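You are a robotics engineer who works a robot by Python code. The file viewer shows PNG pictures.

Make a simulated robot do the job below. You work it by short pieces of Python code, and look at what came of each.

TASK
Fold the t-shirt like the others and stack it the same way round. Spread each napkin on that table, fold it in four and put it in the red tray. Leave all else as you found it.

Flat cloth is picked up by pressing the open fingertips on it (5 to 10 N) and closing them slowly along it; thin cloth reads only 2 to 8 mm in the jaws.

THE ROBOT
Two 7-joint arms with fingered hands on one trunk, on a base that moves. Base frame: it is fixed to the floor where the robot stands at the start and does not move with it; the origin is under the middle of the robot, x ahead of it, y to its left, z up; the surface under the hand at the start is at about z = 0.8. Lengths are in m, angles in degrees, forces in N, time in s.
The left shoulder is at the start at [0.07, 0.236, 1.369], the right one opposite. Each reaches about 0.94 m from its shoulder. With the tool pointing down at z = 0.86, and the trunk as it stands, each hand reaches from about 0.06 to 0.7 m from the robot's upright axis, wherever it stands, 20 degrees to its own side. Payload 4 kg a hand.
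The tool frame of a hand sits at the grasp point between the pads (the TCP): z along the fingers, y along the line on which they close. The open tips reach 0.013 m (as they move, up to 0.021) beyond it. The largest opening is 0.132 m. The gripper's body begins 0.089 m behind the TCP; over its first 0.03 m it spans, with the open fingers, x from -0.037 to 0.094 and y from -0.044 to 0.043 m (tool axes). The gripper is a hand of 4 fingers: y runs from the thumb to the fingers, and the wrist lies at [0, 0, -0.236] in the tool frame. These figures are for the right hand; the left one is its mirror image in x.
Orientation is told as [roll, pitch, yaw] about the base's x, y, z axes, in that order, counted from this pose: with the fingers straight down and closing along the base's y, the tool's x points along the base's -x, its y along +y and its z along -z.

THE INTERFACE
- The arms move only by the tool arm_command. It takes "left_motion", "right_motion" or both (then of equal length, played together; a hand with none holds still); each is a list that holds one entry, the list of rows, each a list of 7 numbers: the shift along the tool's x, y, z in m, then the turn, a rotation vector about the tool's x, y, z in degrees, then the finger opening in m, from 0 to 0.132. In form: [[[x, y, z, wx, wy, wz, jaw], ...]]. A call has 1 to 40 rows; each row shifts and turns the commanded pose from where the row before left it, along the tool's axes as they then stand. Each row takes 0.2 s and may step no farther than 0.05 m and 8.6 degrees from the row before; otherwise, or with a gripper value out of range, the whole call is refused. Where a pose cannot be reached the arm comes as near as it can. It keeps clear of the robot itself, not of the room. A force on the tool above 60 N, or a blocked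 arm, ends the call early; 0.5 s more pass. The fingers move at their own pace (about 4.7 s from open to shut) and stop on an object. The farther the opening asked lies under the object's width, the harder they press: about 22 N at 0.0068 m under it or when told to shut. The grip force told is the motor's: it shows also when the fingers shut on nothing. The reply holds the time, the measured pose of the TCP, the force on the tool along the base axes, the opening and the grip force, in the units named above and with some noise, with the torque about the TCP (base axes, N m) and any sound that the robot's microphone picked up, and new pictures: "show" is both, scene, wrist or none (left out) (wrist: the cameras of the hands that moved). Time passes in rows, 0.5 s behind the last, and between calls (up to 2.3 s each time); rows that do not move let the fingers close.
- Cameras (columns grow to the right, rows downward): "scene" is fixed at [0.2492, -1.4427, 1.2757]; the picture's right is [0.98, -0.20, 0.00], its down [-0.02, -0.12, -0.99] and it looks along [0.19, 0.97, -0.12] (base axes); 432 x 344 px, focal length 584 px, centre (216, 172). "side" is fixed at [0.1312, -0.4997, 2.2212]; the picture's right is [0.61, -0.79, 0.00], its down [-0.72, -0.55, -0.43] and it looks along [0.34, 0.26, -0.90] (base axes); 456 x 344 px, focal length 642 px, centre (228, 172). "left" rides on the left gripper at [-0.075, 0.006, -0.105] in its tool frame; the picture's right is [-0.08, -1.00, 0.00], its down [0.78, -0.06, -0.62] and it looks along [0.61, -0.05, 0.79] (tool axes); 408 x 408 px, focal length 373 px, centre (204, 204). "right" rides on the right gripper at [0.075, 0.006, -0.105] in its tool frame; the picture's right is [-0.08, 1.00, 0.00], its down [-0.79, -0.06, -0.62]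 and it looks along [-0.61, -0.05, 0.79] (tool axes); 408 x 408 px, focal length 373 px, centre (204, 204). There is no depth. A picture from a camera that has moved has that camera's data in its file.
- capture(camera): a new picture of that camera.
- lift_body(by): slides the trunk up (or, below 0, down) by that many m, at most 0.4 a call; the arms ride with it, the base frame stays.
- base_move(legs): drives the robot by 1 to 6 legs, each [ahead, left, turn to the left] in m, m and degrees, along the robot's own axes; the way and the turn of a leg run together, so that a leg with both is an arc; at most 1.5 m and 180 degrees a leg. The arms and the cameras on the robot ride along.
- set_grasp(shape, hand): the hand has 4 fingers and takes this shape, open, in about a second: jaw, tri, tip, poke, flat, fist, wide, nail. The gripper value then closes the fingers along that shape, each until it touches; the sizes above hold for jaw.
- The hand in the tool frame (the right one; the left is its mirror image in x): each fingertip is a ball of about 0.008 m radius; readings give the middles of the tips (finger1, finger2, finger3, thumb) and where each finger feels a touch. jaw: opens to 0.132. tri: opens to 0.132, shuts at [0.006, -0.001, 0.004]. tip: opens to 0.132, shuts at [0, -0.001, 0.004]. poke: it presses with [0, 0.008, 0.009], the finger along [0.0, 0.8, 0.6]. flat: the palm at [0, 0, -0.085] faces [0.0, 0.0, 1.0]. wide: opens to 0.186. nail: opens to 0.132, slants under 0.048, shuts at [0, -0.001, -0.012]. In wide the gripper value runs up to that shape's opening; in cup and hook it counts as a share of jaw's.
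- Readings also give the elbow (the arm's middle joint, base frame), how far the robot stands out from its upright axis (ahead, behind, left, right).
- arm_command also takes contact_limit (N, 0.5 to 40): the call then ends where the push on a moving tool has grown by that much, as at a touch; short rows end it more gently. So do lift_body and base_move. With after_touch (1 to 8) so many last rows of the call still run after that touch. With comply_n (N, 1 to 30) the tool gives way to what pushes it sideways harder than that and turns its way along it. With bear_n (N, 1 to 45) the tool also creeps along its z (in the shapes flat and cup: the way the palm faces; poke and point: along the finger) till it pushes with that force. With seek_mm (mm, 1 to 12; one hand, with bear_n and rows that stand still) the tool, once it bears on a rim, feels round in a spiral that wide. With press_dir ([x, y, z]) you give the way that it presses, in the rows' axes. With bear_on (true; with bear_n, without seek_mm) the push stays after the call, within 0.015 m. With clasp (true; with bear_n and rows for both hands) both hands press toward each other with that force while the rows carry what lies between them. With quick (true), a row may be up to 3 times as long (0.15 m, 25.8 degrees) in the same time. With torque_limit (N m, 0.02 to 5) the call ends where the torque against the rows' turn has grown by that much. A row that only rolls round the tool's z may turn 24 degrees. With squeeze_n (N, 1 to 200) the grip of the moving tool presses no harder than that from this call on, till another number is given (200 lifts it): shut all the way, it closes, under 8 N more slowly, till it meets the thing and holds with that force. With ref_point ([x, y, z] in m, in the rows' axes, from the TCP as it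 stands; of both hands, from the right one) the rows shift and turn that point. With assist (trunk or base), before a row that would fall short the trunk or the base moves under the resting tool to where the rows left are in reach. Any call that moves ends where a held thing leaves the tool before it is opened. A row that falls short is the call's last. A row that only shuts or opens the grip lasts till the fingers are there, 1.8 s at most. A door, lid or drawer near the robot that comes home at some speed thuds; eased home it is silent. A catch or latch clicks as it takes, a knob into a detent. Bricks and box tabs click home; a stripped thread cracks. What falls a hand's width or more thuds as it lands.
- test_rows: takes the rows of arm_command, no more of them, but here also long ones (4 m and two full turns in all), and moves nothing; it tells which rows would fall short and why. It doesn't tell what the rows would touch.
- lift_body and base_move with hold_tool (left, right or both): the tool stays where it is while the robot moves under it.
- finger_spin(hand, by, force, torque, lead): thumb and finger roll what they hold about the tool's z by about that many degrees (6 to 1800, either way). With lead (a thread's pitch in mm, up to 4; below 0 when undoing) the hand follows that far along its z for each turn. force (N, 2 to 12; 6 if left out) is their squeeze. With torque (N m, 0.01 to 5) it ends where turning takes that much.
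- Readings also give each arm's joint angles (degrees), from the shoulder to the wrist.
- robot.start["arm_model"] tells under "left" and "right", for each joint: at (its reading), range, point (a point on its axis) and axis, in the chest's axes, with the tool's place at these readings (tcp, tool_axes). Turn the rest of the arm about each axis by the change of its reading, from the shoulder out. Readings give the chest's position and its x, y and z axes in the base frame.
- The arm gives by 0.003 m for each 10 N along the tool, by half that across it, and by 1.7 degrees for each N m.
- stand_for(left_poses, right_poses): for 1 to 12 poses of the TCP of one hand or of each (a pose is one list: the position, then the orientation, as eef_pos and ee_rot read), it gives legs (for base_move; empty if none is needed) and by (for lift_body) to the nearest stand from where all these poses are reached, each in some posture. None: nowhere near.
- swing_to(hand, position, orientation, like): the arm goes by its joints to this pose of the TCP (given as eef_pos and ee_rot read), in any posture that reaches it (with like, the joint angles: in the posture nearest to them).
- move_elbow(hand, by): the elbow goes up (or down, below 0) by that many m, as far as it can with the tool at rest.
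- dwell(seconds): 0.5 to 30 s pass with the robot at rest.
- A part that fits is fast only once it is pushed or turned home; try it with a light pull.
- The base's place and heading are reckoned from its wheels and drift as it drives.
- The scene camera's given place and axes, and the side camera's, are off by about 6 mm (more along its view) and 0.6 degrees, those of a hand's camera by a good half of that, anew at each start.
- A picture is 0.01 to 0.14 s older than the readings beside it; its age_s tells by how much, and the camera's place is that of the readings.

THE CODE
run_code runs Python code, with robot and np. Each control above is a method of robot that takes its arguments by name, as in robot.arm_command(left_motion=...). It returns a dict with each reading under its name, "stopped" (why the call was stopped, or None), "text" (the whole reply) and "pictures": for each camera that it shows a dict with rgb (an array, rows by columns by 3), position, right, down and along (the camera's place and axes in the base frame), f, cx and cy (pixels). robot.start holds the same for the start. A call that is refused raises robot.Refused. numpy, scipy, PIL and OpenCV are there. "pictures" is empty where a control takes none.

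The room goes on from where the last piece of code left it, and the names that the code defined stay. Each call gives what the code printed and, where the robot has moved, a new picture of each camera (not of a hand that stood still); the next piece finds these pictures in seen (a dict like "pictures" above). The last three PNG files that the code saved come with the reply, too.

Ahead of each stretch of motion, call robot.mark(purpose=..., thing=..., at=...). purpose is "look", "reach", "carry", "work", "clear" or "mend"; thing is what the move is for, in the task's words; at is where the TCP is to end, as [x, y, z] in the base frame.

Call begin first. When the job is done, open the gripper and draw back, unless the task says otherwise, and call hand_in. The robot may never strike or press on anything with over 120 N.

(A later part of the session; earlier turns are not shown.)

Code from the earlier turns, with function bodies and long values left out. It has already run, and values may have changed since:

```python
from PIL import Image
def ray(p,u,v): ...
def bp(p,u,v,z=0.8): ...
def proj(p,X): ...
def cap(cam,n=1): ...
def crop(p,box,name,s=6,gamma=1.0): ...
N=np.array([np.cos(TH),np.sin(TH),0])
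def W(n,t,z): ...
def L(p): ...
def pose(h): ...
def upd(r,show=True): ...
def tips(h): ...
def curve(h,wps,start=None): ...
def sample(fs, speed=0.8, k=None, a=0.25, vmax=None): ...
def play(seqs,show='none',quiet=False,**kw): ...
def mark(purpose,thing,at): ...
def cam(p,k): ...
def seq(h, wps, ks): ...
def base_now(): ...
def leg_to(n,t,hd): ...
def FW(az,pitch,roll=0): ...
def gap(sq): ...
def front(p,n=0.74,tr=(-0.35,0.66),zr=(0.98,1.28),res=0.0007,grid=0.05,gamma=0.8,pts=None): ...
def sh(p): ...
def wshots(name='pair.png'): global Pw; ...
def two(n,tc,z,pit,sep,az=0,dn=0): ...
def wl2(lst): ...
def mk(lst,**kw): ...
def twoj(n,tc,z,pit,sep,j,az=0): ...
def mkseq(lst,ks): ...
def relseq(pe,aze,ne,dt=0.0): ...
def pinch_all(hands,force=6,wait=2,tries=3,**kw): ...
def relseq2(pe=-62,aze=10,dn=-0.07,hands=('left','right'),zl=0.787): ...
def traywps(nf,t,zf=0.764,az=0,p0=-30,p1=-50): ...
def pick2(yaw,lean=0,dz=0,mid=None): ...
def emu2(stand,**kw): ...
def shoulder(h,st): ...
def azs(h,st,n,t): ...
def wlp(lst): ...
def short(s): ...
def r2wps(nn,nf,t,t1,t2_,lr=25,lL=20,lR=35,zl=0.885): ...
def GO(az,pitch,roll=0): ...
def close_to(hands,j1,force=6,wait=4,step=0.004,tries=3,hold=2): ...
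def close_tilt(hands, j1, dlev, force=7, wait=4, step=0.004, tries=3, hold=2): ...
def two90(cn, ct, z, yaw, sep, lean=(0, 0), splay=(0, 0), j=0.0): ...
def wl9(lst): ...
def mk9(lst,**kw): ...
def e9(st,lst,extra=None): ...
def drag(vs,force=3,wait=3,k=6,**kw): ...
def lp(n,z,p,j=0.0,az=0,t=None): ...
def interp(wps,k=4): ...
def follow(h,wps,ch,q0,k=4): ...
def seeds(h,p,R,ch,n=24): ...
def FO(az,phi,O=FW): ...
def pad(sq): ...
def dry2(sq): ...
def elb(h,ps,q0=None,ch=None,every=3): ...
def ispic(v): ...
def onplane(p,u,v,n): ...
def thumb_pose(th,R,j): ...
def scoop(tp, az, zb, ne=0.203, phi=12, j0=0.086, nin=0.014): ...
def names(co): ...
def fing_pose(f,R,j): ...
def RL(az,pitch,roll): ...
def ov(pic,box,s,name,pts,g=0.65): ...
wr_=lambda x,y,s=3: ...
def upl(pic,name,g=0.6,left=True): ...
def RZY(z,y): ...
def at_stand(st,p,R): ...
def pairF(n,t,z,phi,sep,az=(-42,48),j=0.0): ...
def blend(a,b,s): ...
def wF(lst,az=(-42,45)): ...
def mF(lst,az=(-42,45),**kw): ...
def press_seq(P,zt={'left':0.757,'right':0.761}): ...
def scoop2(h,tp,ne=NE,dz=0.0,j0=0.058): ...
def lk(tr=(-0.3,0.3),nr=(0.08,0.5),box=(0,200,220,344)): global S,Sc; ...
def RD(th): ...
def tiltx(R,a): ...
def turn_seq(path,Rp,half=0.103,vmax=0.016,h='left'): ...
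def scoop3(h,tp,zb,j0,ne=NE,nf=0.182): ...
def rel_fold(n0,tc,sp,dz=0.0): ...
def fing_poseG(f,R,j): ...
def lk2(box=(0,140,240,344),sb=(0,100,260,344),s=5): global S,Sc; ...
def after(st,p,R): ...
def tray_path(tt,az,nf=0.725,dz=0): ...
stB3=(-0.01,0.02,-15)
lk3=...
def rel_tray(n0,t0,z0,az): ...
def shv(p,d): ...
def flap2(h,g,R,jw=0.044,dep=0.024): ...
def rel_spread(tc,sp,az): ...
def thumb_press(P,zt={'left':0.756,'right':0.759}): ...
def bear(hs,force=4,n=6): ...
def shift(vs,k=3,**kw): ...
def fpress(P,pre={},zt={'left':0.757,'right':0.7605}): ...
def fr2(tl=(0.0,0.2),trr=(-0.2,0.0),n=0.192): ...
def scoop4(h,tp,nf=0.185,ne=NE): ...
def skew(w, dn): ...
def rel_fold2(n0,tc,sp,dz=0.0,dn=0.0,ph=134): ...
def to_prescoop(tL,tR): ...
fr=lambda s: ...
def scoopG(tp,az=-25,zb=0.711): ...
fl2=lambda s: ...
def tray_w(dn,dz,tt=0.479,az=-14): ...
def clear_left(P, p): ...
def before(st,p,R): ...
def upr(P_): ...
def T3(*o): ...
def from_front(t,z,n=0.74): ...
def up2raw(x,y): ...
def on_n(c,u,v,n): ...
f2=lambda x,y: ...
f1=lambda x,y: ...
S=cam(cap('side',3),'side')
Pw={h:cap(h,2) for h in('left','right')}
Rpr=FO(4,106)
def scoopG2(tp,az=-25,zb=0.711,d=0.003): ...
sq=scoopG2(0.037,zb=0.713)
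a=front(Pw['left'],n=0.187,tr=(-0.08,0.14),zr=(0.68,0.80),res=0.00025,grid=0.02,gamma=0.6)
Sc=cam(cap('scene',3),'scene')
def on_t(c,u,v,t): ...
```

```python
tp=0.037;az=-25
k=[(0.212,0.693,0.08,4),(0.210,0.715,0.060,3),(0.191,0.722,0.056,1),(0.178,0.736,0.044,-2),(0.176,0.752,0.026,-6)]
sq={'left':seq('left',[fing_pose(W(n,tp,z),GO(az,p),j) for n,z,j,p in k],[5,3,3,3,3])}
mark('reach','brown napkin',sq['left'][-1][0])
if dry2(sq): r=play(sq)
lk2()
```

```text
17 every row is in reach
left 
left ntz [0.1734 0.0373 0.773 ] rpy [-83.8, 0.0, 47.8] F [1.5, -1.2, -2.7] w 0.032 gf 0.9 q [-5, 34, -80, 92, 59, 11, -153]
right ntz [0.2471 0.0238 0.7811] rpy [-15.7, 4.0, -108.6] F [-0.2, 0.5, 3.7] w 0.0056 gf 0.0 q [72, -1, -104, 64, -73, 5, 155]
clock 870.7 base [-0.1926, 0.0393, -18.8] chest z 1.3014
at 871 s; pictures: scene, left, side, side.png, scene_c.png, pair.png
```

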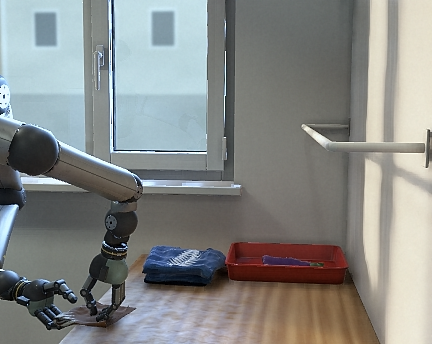

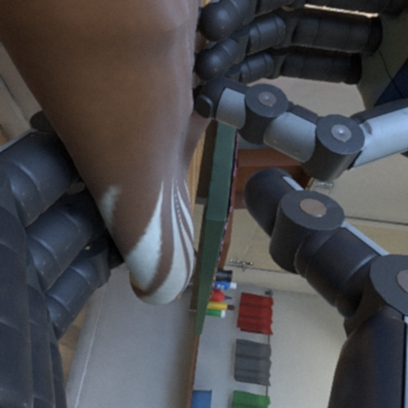

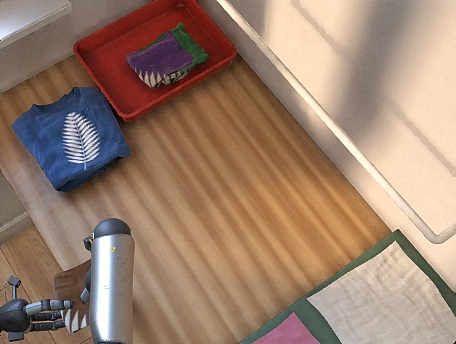

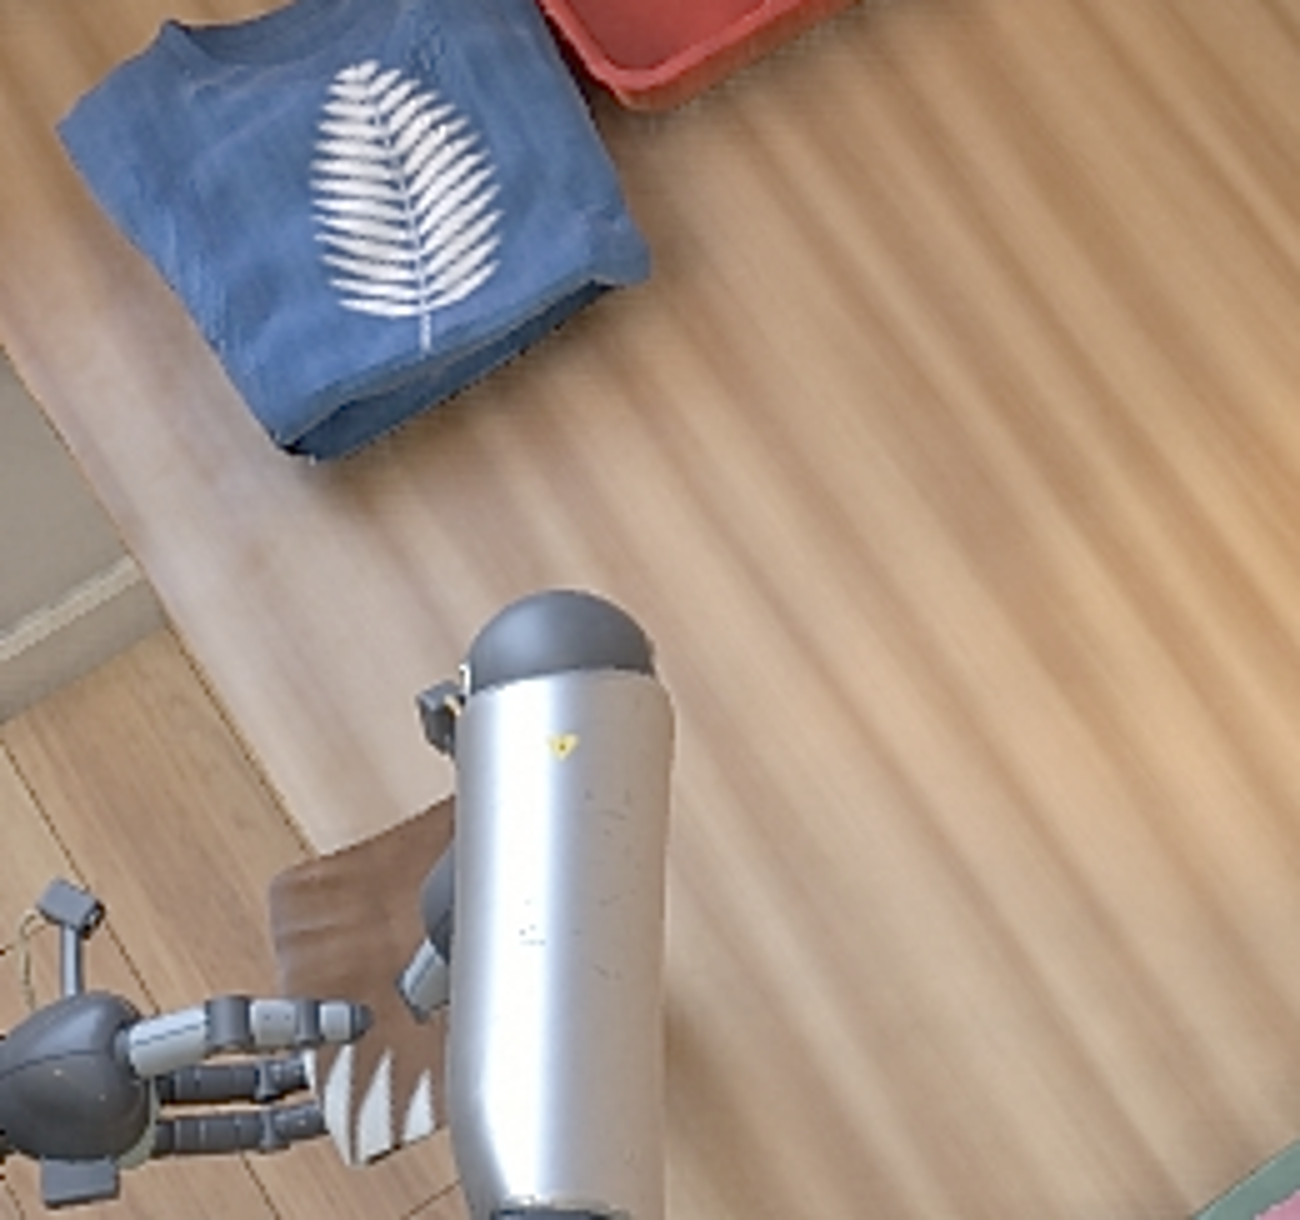

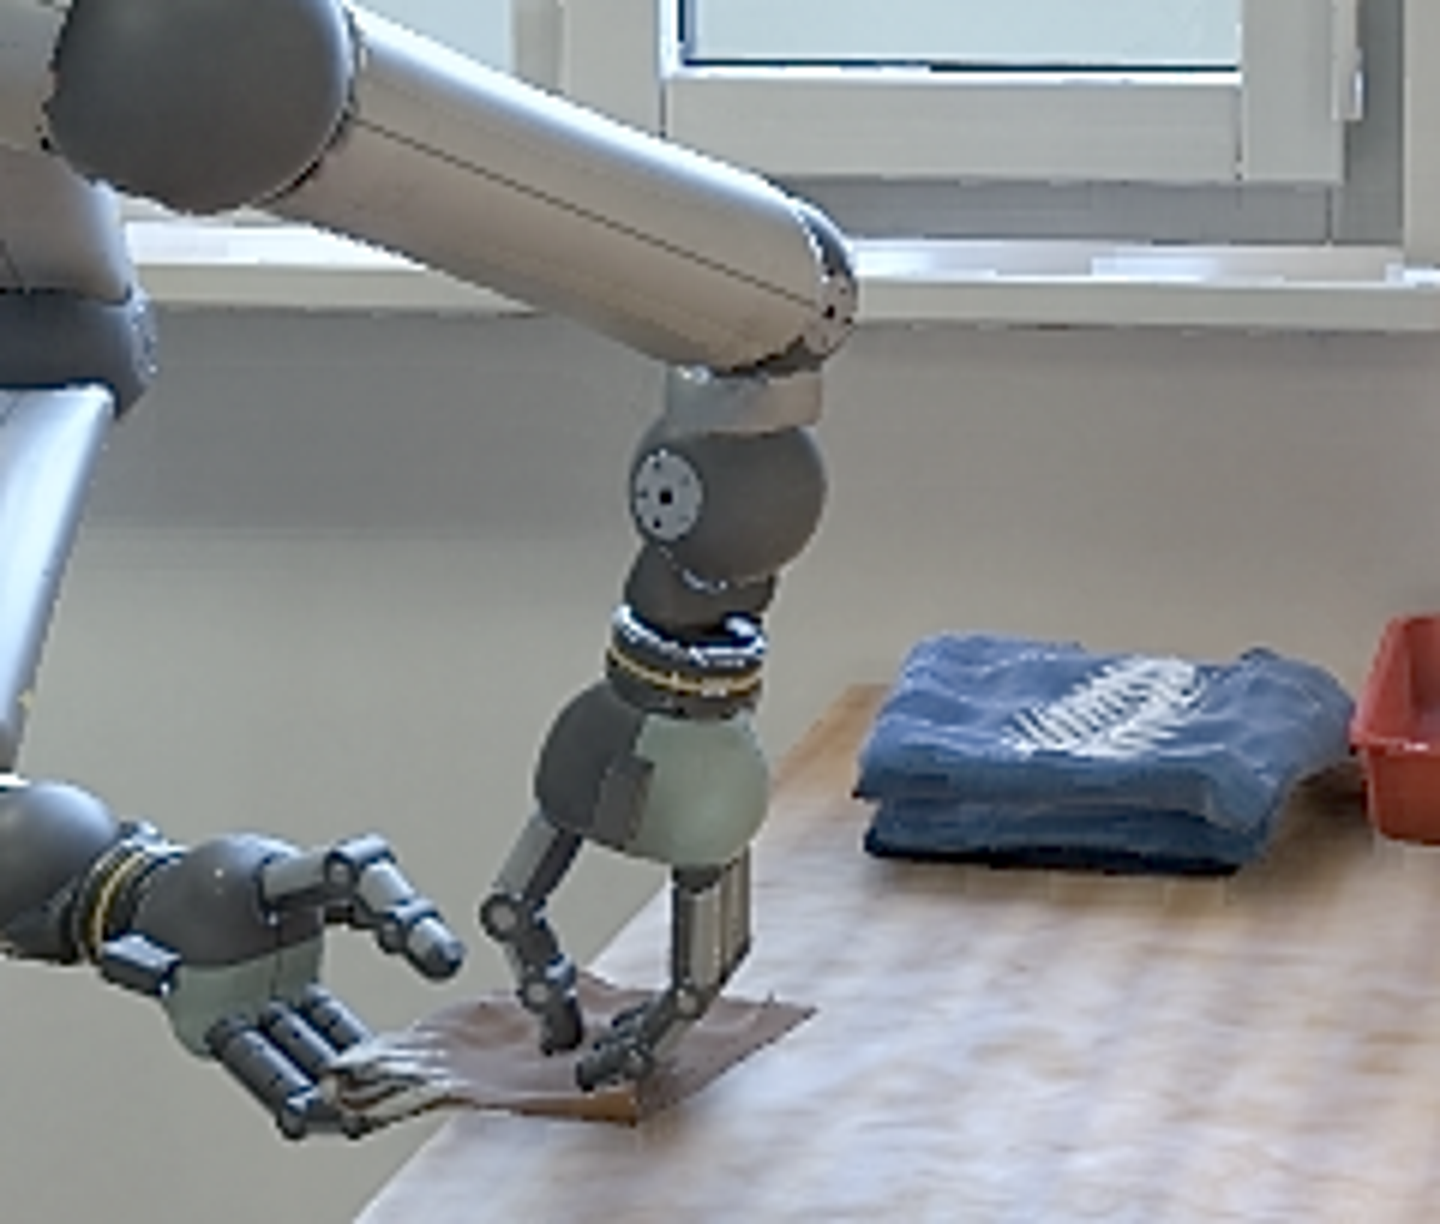

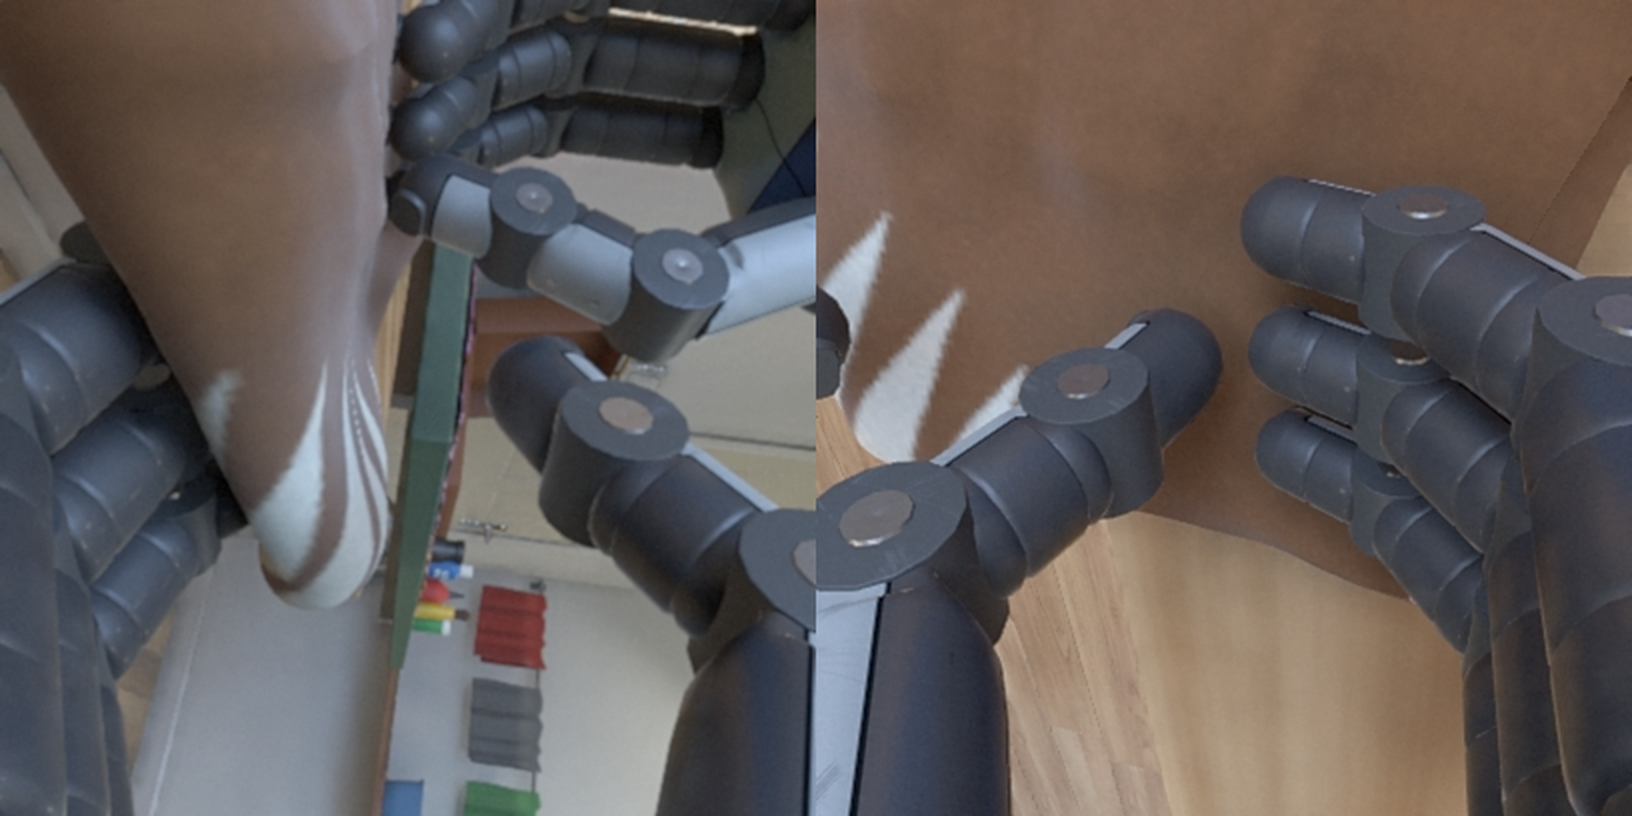

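```python
mark('reach','brown napkin',W(0.176,0.038,0.764))
r=play({'left':seq('left',[(W(0.176,0.038,0.764),GO(-25,-8),0)]*2,[6,3])},squeeze_n=5)
wshots('pair0.png')
wr=[(W(0.258,0.017,0.81),Rpr,0.004),(W(0.33,-0.10,0.90),FO(15,65),0.02),(W(0.37,-0.19,1.0),FW(6,10),0.04)]
wl=[(W(0.174,.037,.785),GO(-25,-14),0),(W(0.188,.045,.84),GO(-25,-27),0),(W(0.25,.09,.92),GO(-22,-38),0),(W(0.36,.18,.965),GO(-10,-42),0)]
fr_,_=curve('right',wr);fl_,_=curve('left',wl)
sq=sample({'left':lambda s:fl_(max(0,(s-0.2)/0.8)),'right':fr_},vmax=0.028)
if r['left_grip_width']<0.006 and r['left_gripper_force']>3 and dry2(sq):
    mark('carry','brown napkin',wl[-1][0])
    r=play(sq)
lk2(box=(0,120,260,344),sb=(0,60,260,344),s=4)
```

```text
left ntz [0.1768 0.0386 0.7646] rpy [-82.2, -0.1, 47.8] F [1.4, -1.1, -2.5] w 0.0 gf 5.5 q [-5, 34, -80, 91, 58, 9, -152]
right ntz [0.2472 0.0239 0.7814] rpy [-15.7, 4.0, -108.6] F [0.1, 0.6, 4.4] w 0.0053 gf 0.0 q [72, -1, -104, 64, -73, 5, 155]
clock 873.1 base [-0.1926, 0.0393, -18.8] chest z 1.3015
24 every row is in reach
left 
left ntz [0.36   0.1793 0.9649] rpy [-48.0, -0.3, 62.8] F [0.6, -0.8, -2.2] w 0.0 gf 5.0 q [33, 60, -50, 130, -42, -56, -76]
right ntz [ 0.3693 -0.1911  0.9973] rpy [99.8, 0.0, -101.3] F [-0.9, -4.1, -2.0] w 0.0393 gf 0.0 q [35, 42, -100, 107, 82, -16, 30]
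clock 878.7 base [-0.1926, 0.0393, -18.8] chest z 1.3011
at 879 s; pictures: scene, right, left, side, side.png, scene_c.png, pair.png
```

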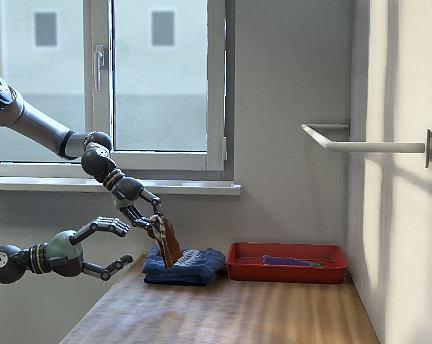

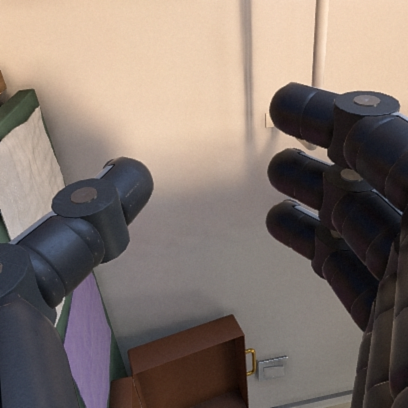

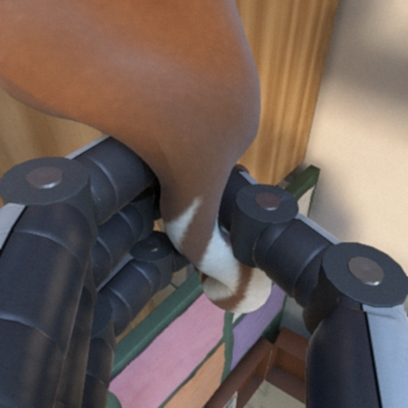

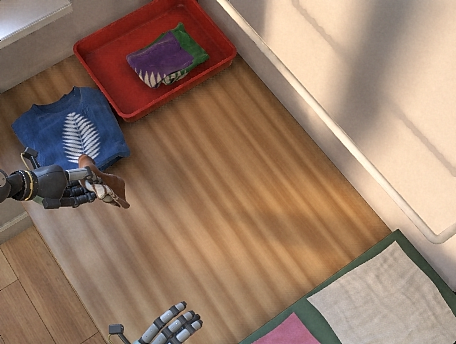

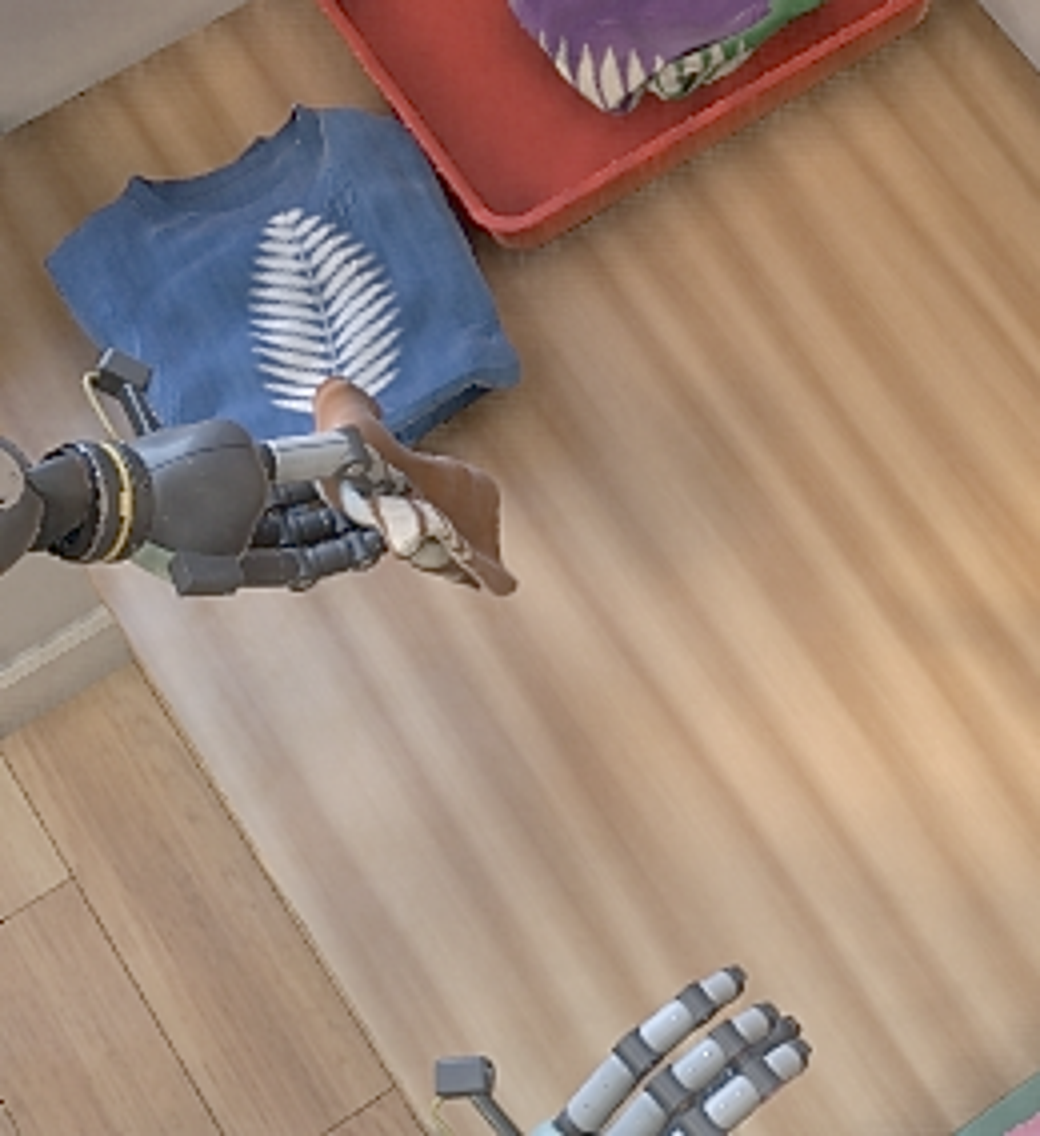

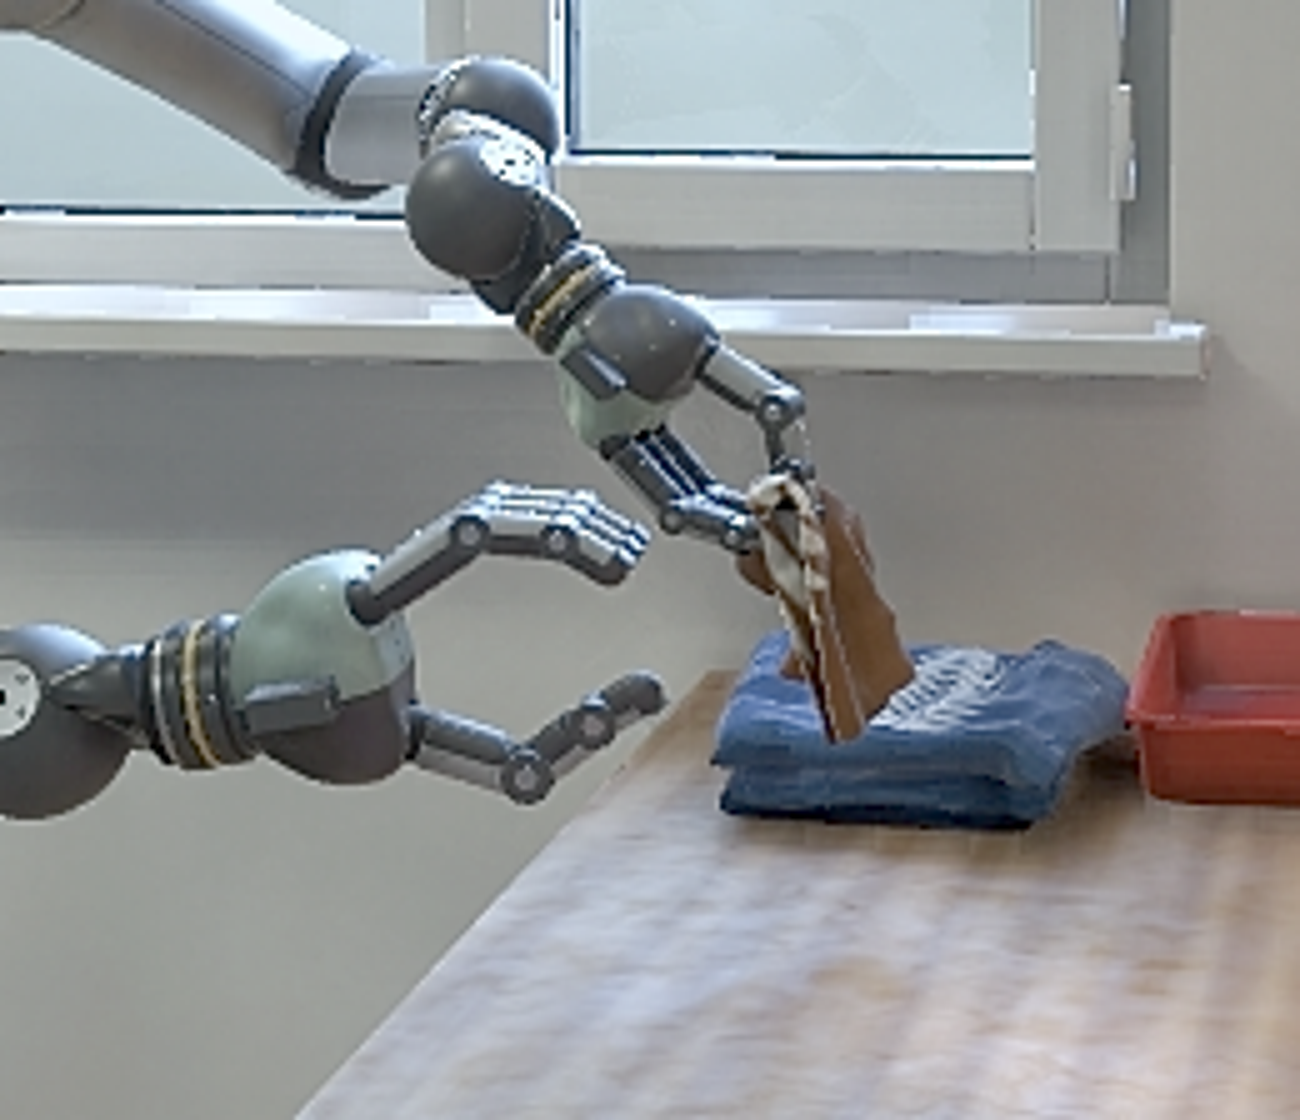

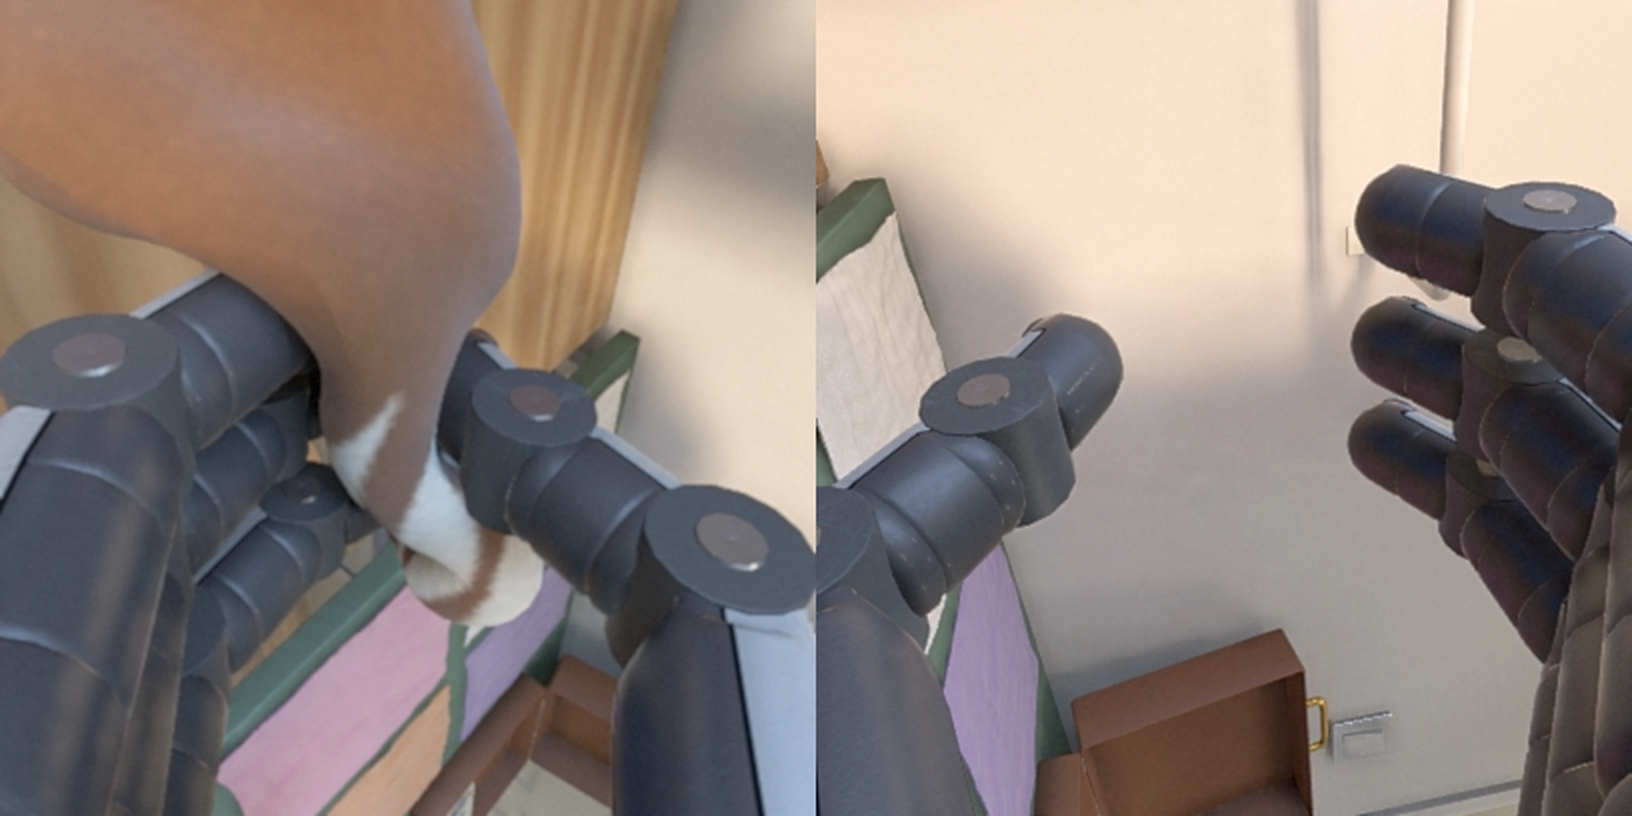

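```python
mark('carry','brown napkin',after(stB3,*pose('left'))[0])
r=robot.base_move(legs=[leg_to(*stB3)]);upd(r,True);print(base_now(),r['stopped'])
w1=[(W(0.66,0.26,0.975),GO(-20,-42),0),(W(0.735,0.452,0.966),GO(-15,-42),0)]
mark('carry','brown napkin',w1[1][0])
f,_=curve('left',w1);sq=sample({'left':f},vmax=0.035)
if dry2(sq): r=play(sq)
print(L(r['left_elbow']).round(3))
lk3()
Ss=sh(S);print(proj(Ss,pose('left')[0]),proj(Sc,pose('left')[0]))
```

```text
left ntz [0.5764 0.0803 0.965 ] rpy [-48.0, -0.3, 48.7] F [0.5, -0.6, -1.8] w 0.0 gf 4.8 q [33, 61, -50, 130, -43, -56, -76]
right ntz [ 0.4962 -0.2813  0.9975] rpy [99.8, 0.0, -115.3] F [-2.0, -3.9, -1.8] w 0.0393 gf 0.0 q [35, 42, -100, 108, 82, -16, 30]
clock 881.5 base [-0.0062, 0.0249, -32.7] chest z 1.3009
(np.float64(-0.013285856291255291), np.float64(0.021953041306573266), np.float64(-15.500000000000004)) None
15 every row is in reach
left 
left ntz [0.7353 0.4529 0.966 ] rpy [-48.2, -0.1, 57.9] F [0.1, -1.0, -1.7] w 0.0 gf 4.6 q [24, 87, -44, 88, -21, -1, -92]
right ntz [ 0.496  -0.2808  0.9975] rpy [99.8, 0.0, -115.3] F [-1.9, -3.6, -1.9] w 0.0393 gf 0.0 q [35, 42, -100, 107, 82, -16, 30]
clock 885.1 base [-0.0062, 0.025, -32.7] chest z 1.3011
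[0.244 0.554 1.275]
[168.3518  17.0037] [295.6594 208.2063]
at 886 s; pictures: scene, right, left, side, side.png, scene_c.png, pair.png
```

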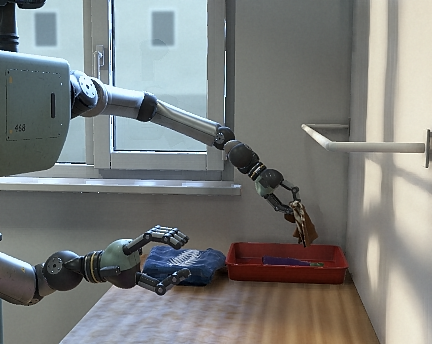

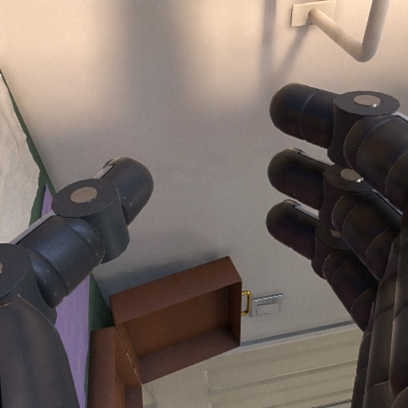

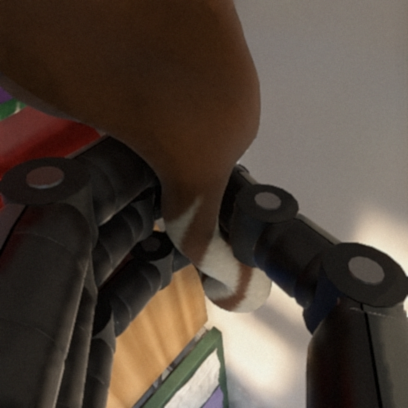

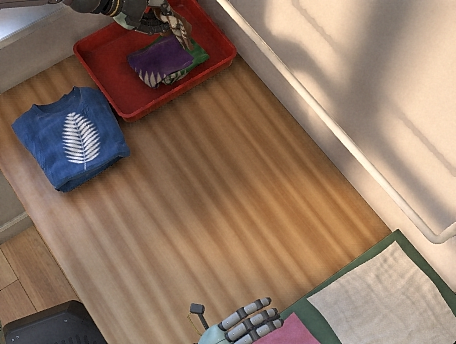

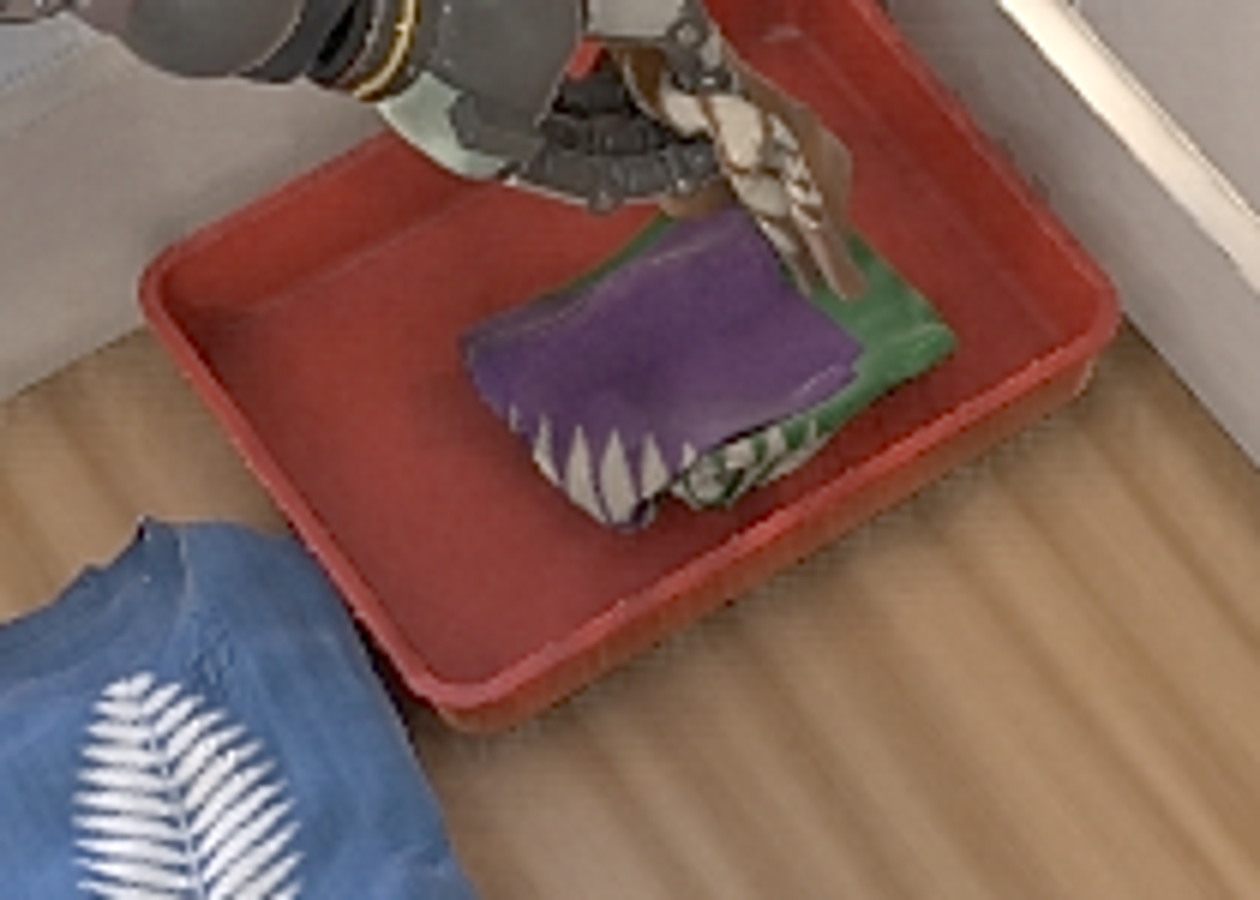

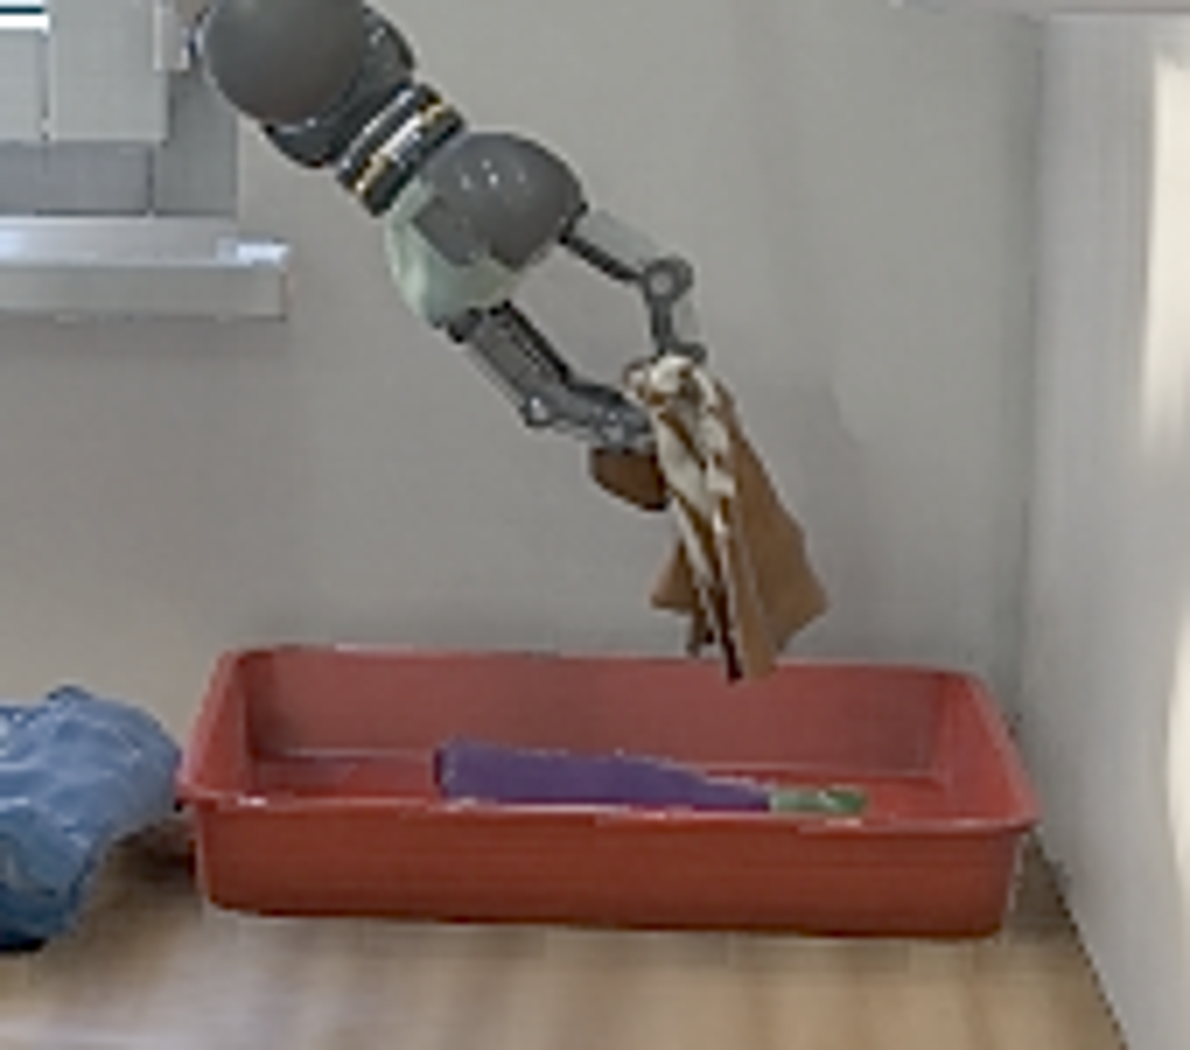

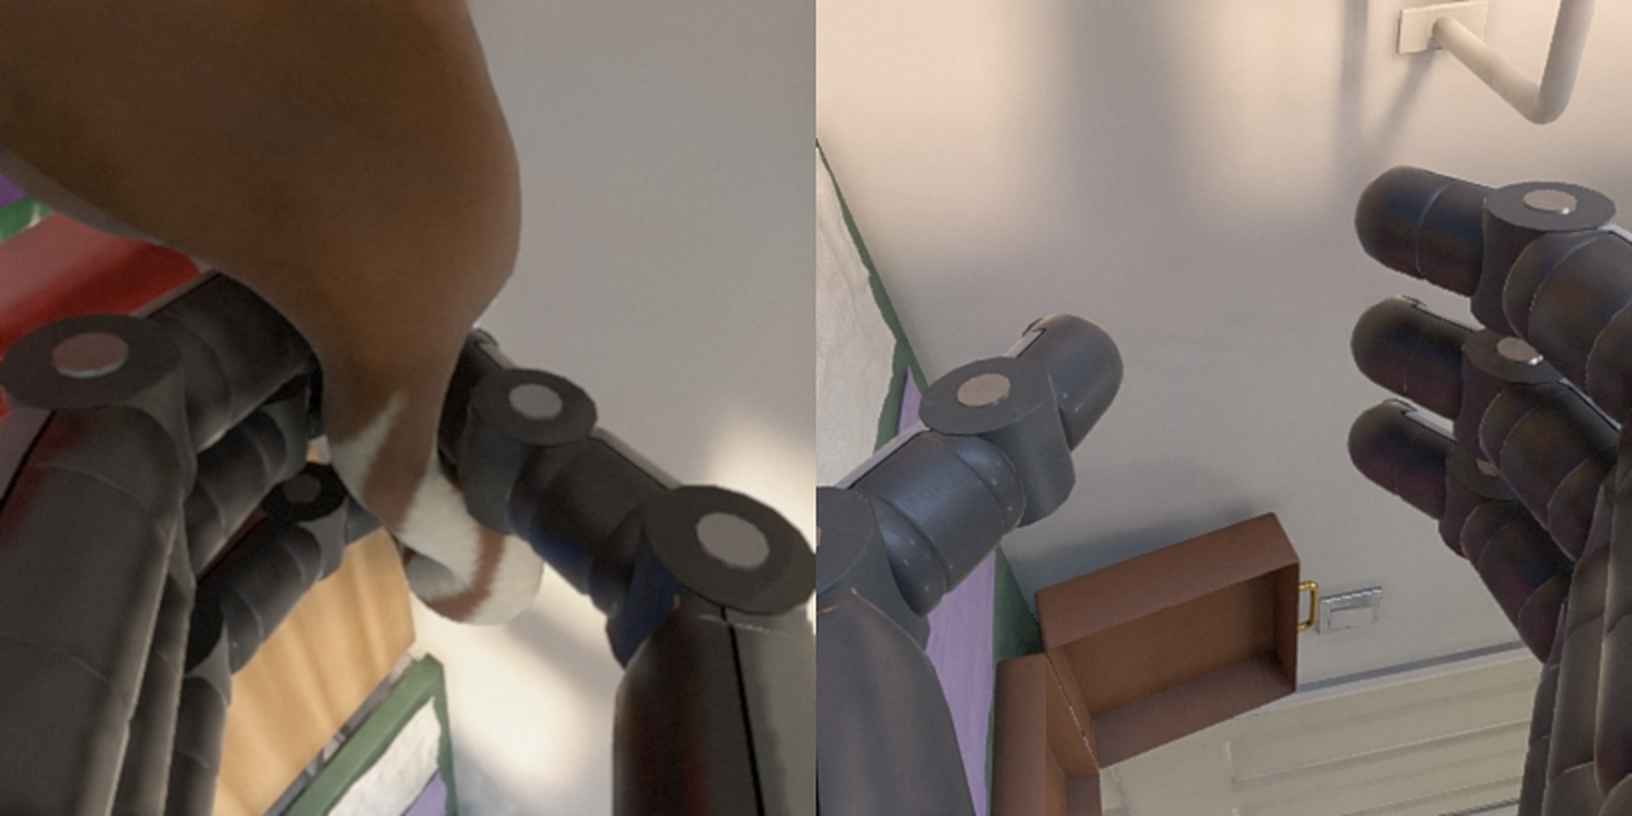

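```python
sx=lambda x,y:(50+x/6,y/6);cx_=lambda x,y:(200+x/7,150+y/7)
for nm,a,b in [('R in',(808,292),(735,680)),('R out',(855,298),(765,672)),('L near',(665,210),(655,600)),('far',(850,160),(828,600)),('purple fold L',(462,340),(440,750))]:
    print(nm,T3((Ss,*sx(*a)),(Sc,*cx_(*b))))
for a in [(462,345),(628,528),(865,352),(720,190)]: print(L(bp(Ss,*sx(*a),0.785)).round(3))
print(on_t(Sc,*cx_(620,757),0.53).round(3),on_t(Sc,*cx_(740,785),0.53).round(3))
```

```text
R in (array([0.7608, 0.4259, 0.8519]), [[1.2, -1.1], [-1.3, 0.4]])
R out (array([0.7722, 0.4059, 0.8608]), [[1.2, -1.1], [-1.3, 0.4]])
L near (array([0.7277, 0.4845, 0.8723]), [[1.3, -1.3], [-1.4, 0.5]])
far (array([0.8022, 0.4533, 0.8821]), [[0.9, -0.8], [-1.0, 0.4]])
purple fold L (array([0.6376, 0.5328, 0.79  ]), [[0.1, -0.1], [-0.1, 0.0]])
[0.637 0.534 0.785]
[0.646 0.409 0.785]
[0.783 0.426 0.785]
[0.779 0.539 0.785]
[0.72 0.53 0.79] [0.774 0.53  0.779]
at 886 s; pictures: none, as the robot has not moved
```

```python
az=-15;tt=0.478
w2=[(W(0.768,0.472,0.938),GO(az,-42),0),(W(0.777,tt,0.905),GO(az,-42),0),(W(0.757,tt,0.886),GO(az,-42),0),(W(0.722,tt,0.874),GO(az,-42),0)]
f,_=curve('left',w2);sq=sample({'left':f},vmax=0.015)
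mark('carry','brown napkin',W(0.655,tt,0.818))
if dry2(sq): r=play(sq)
lk3()
```

```text
14 every row is in reach
left 
left ntz [0.7212 0.4777 0.874 ] rpy [-47.7, 0.1, 57.8] F [0.1, -1.1, -1.8] w 0.0 gf 4.8 q [16, 80, -45, 78, -12, 3, -97]
right ntz [ 0.4958 -0.2808  0.9975] rpy [99.8, -0.1, -115.3] F [-1.8, -3.6, -1.8] w 0.0393 gf 0.1 q [35, 42, -100, 107, 82, -16, 30]
clock 889.4 base [-0.0062, 0.025, -32.6] chest z 1.3011
at 889 s; pictures: scene, left, side, side.png, scene_c.png, pair.png
```

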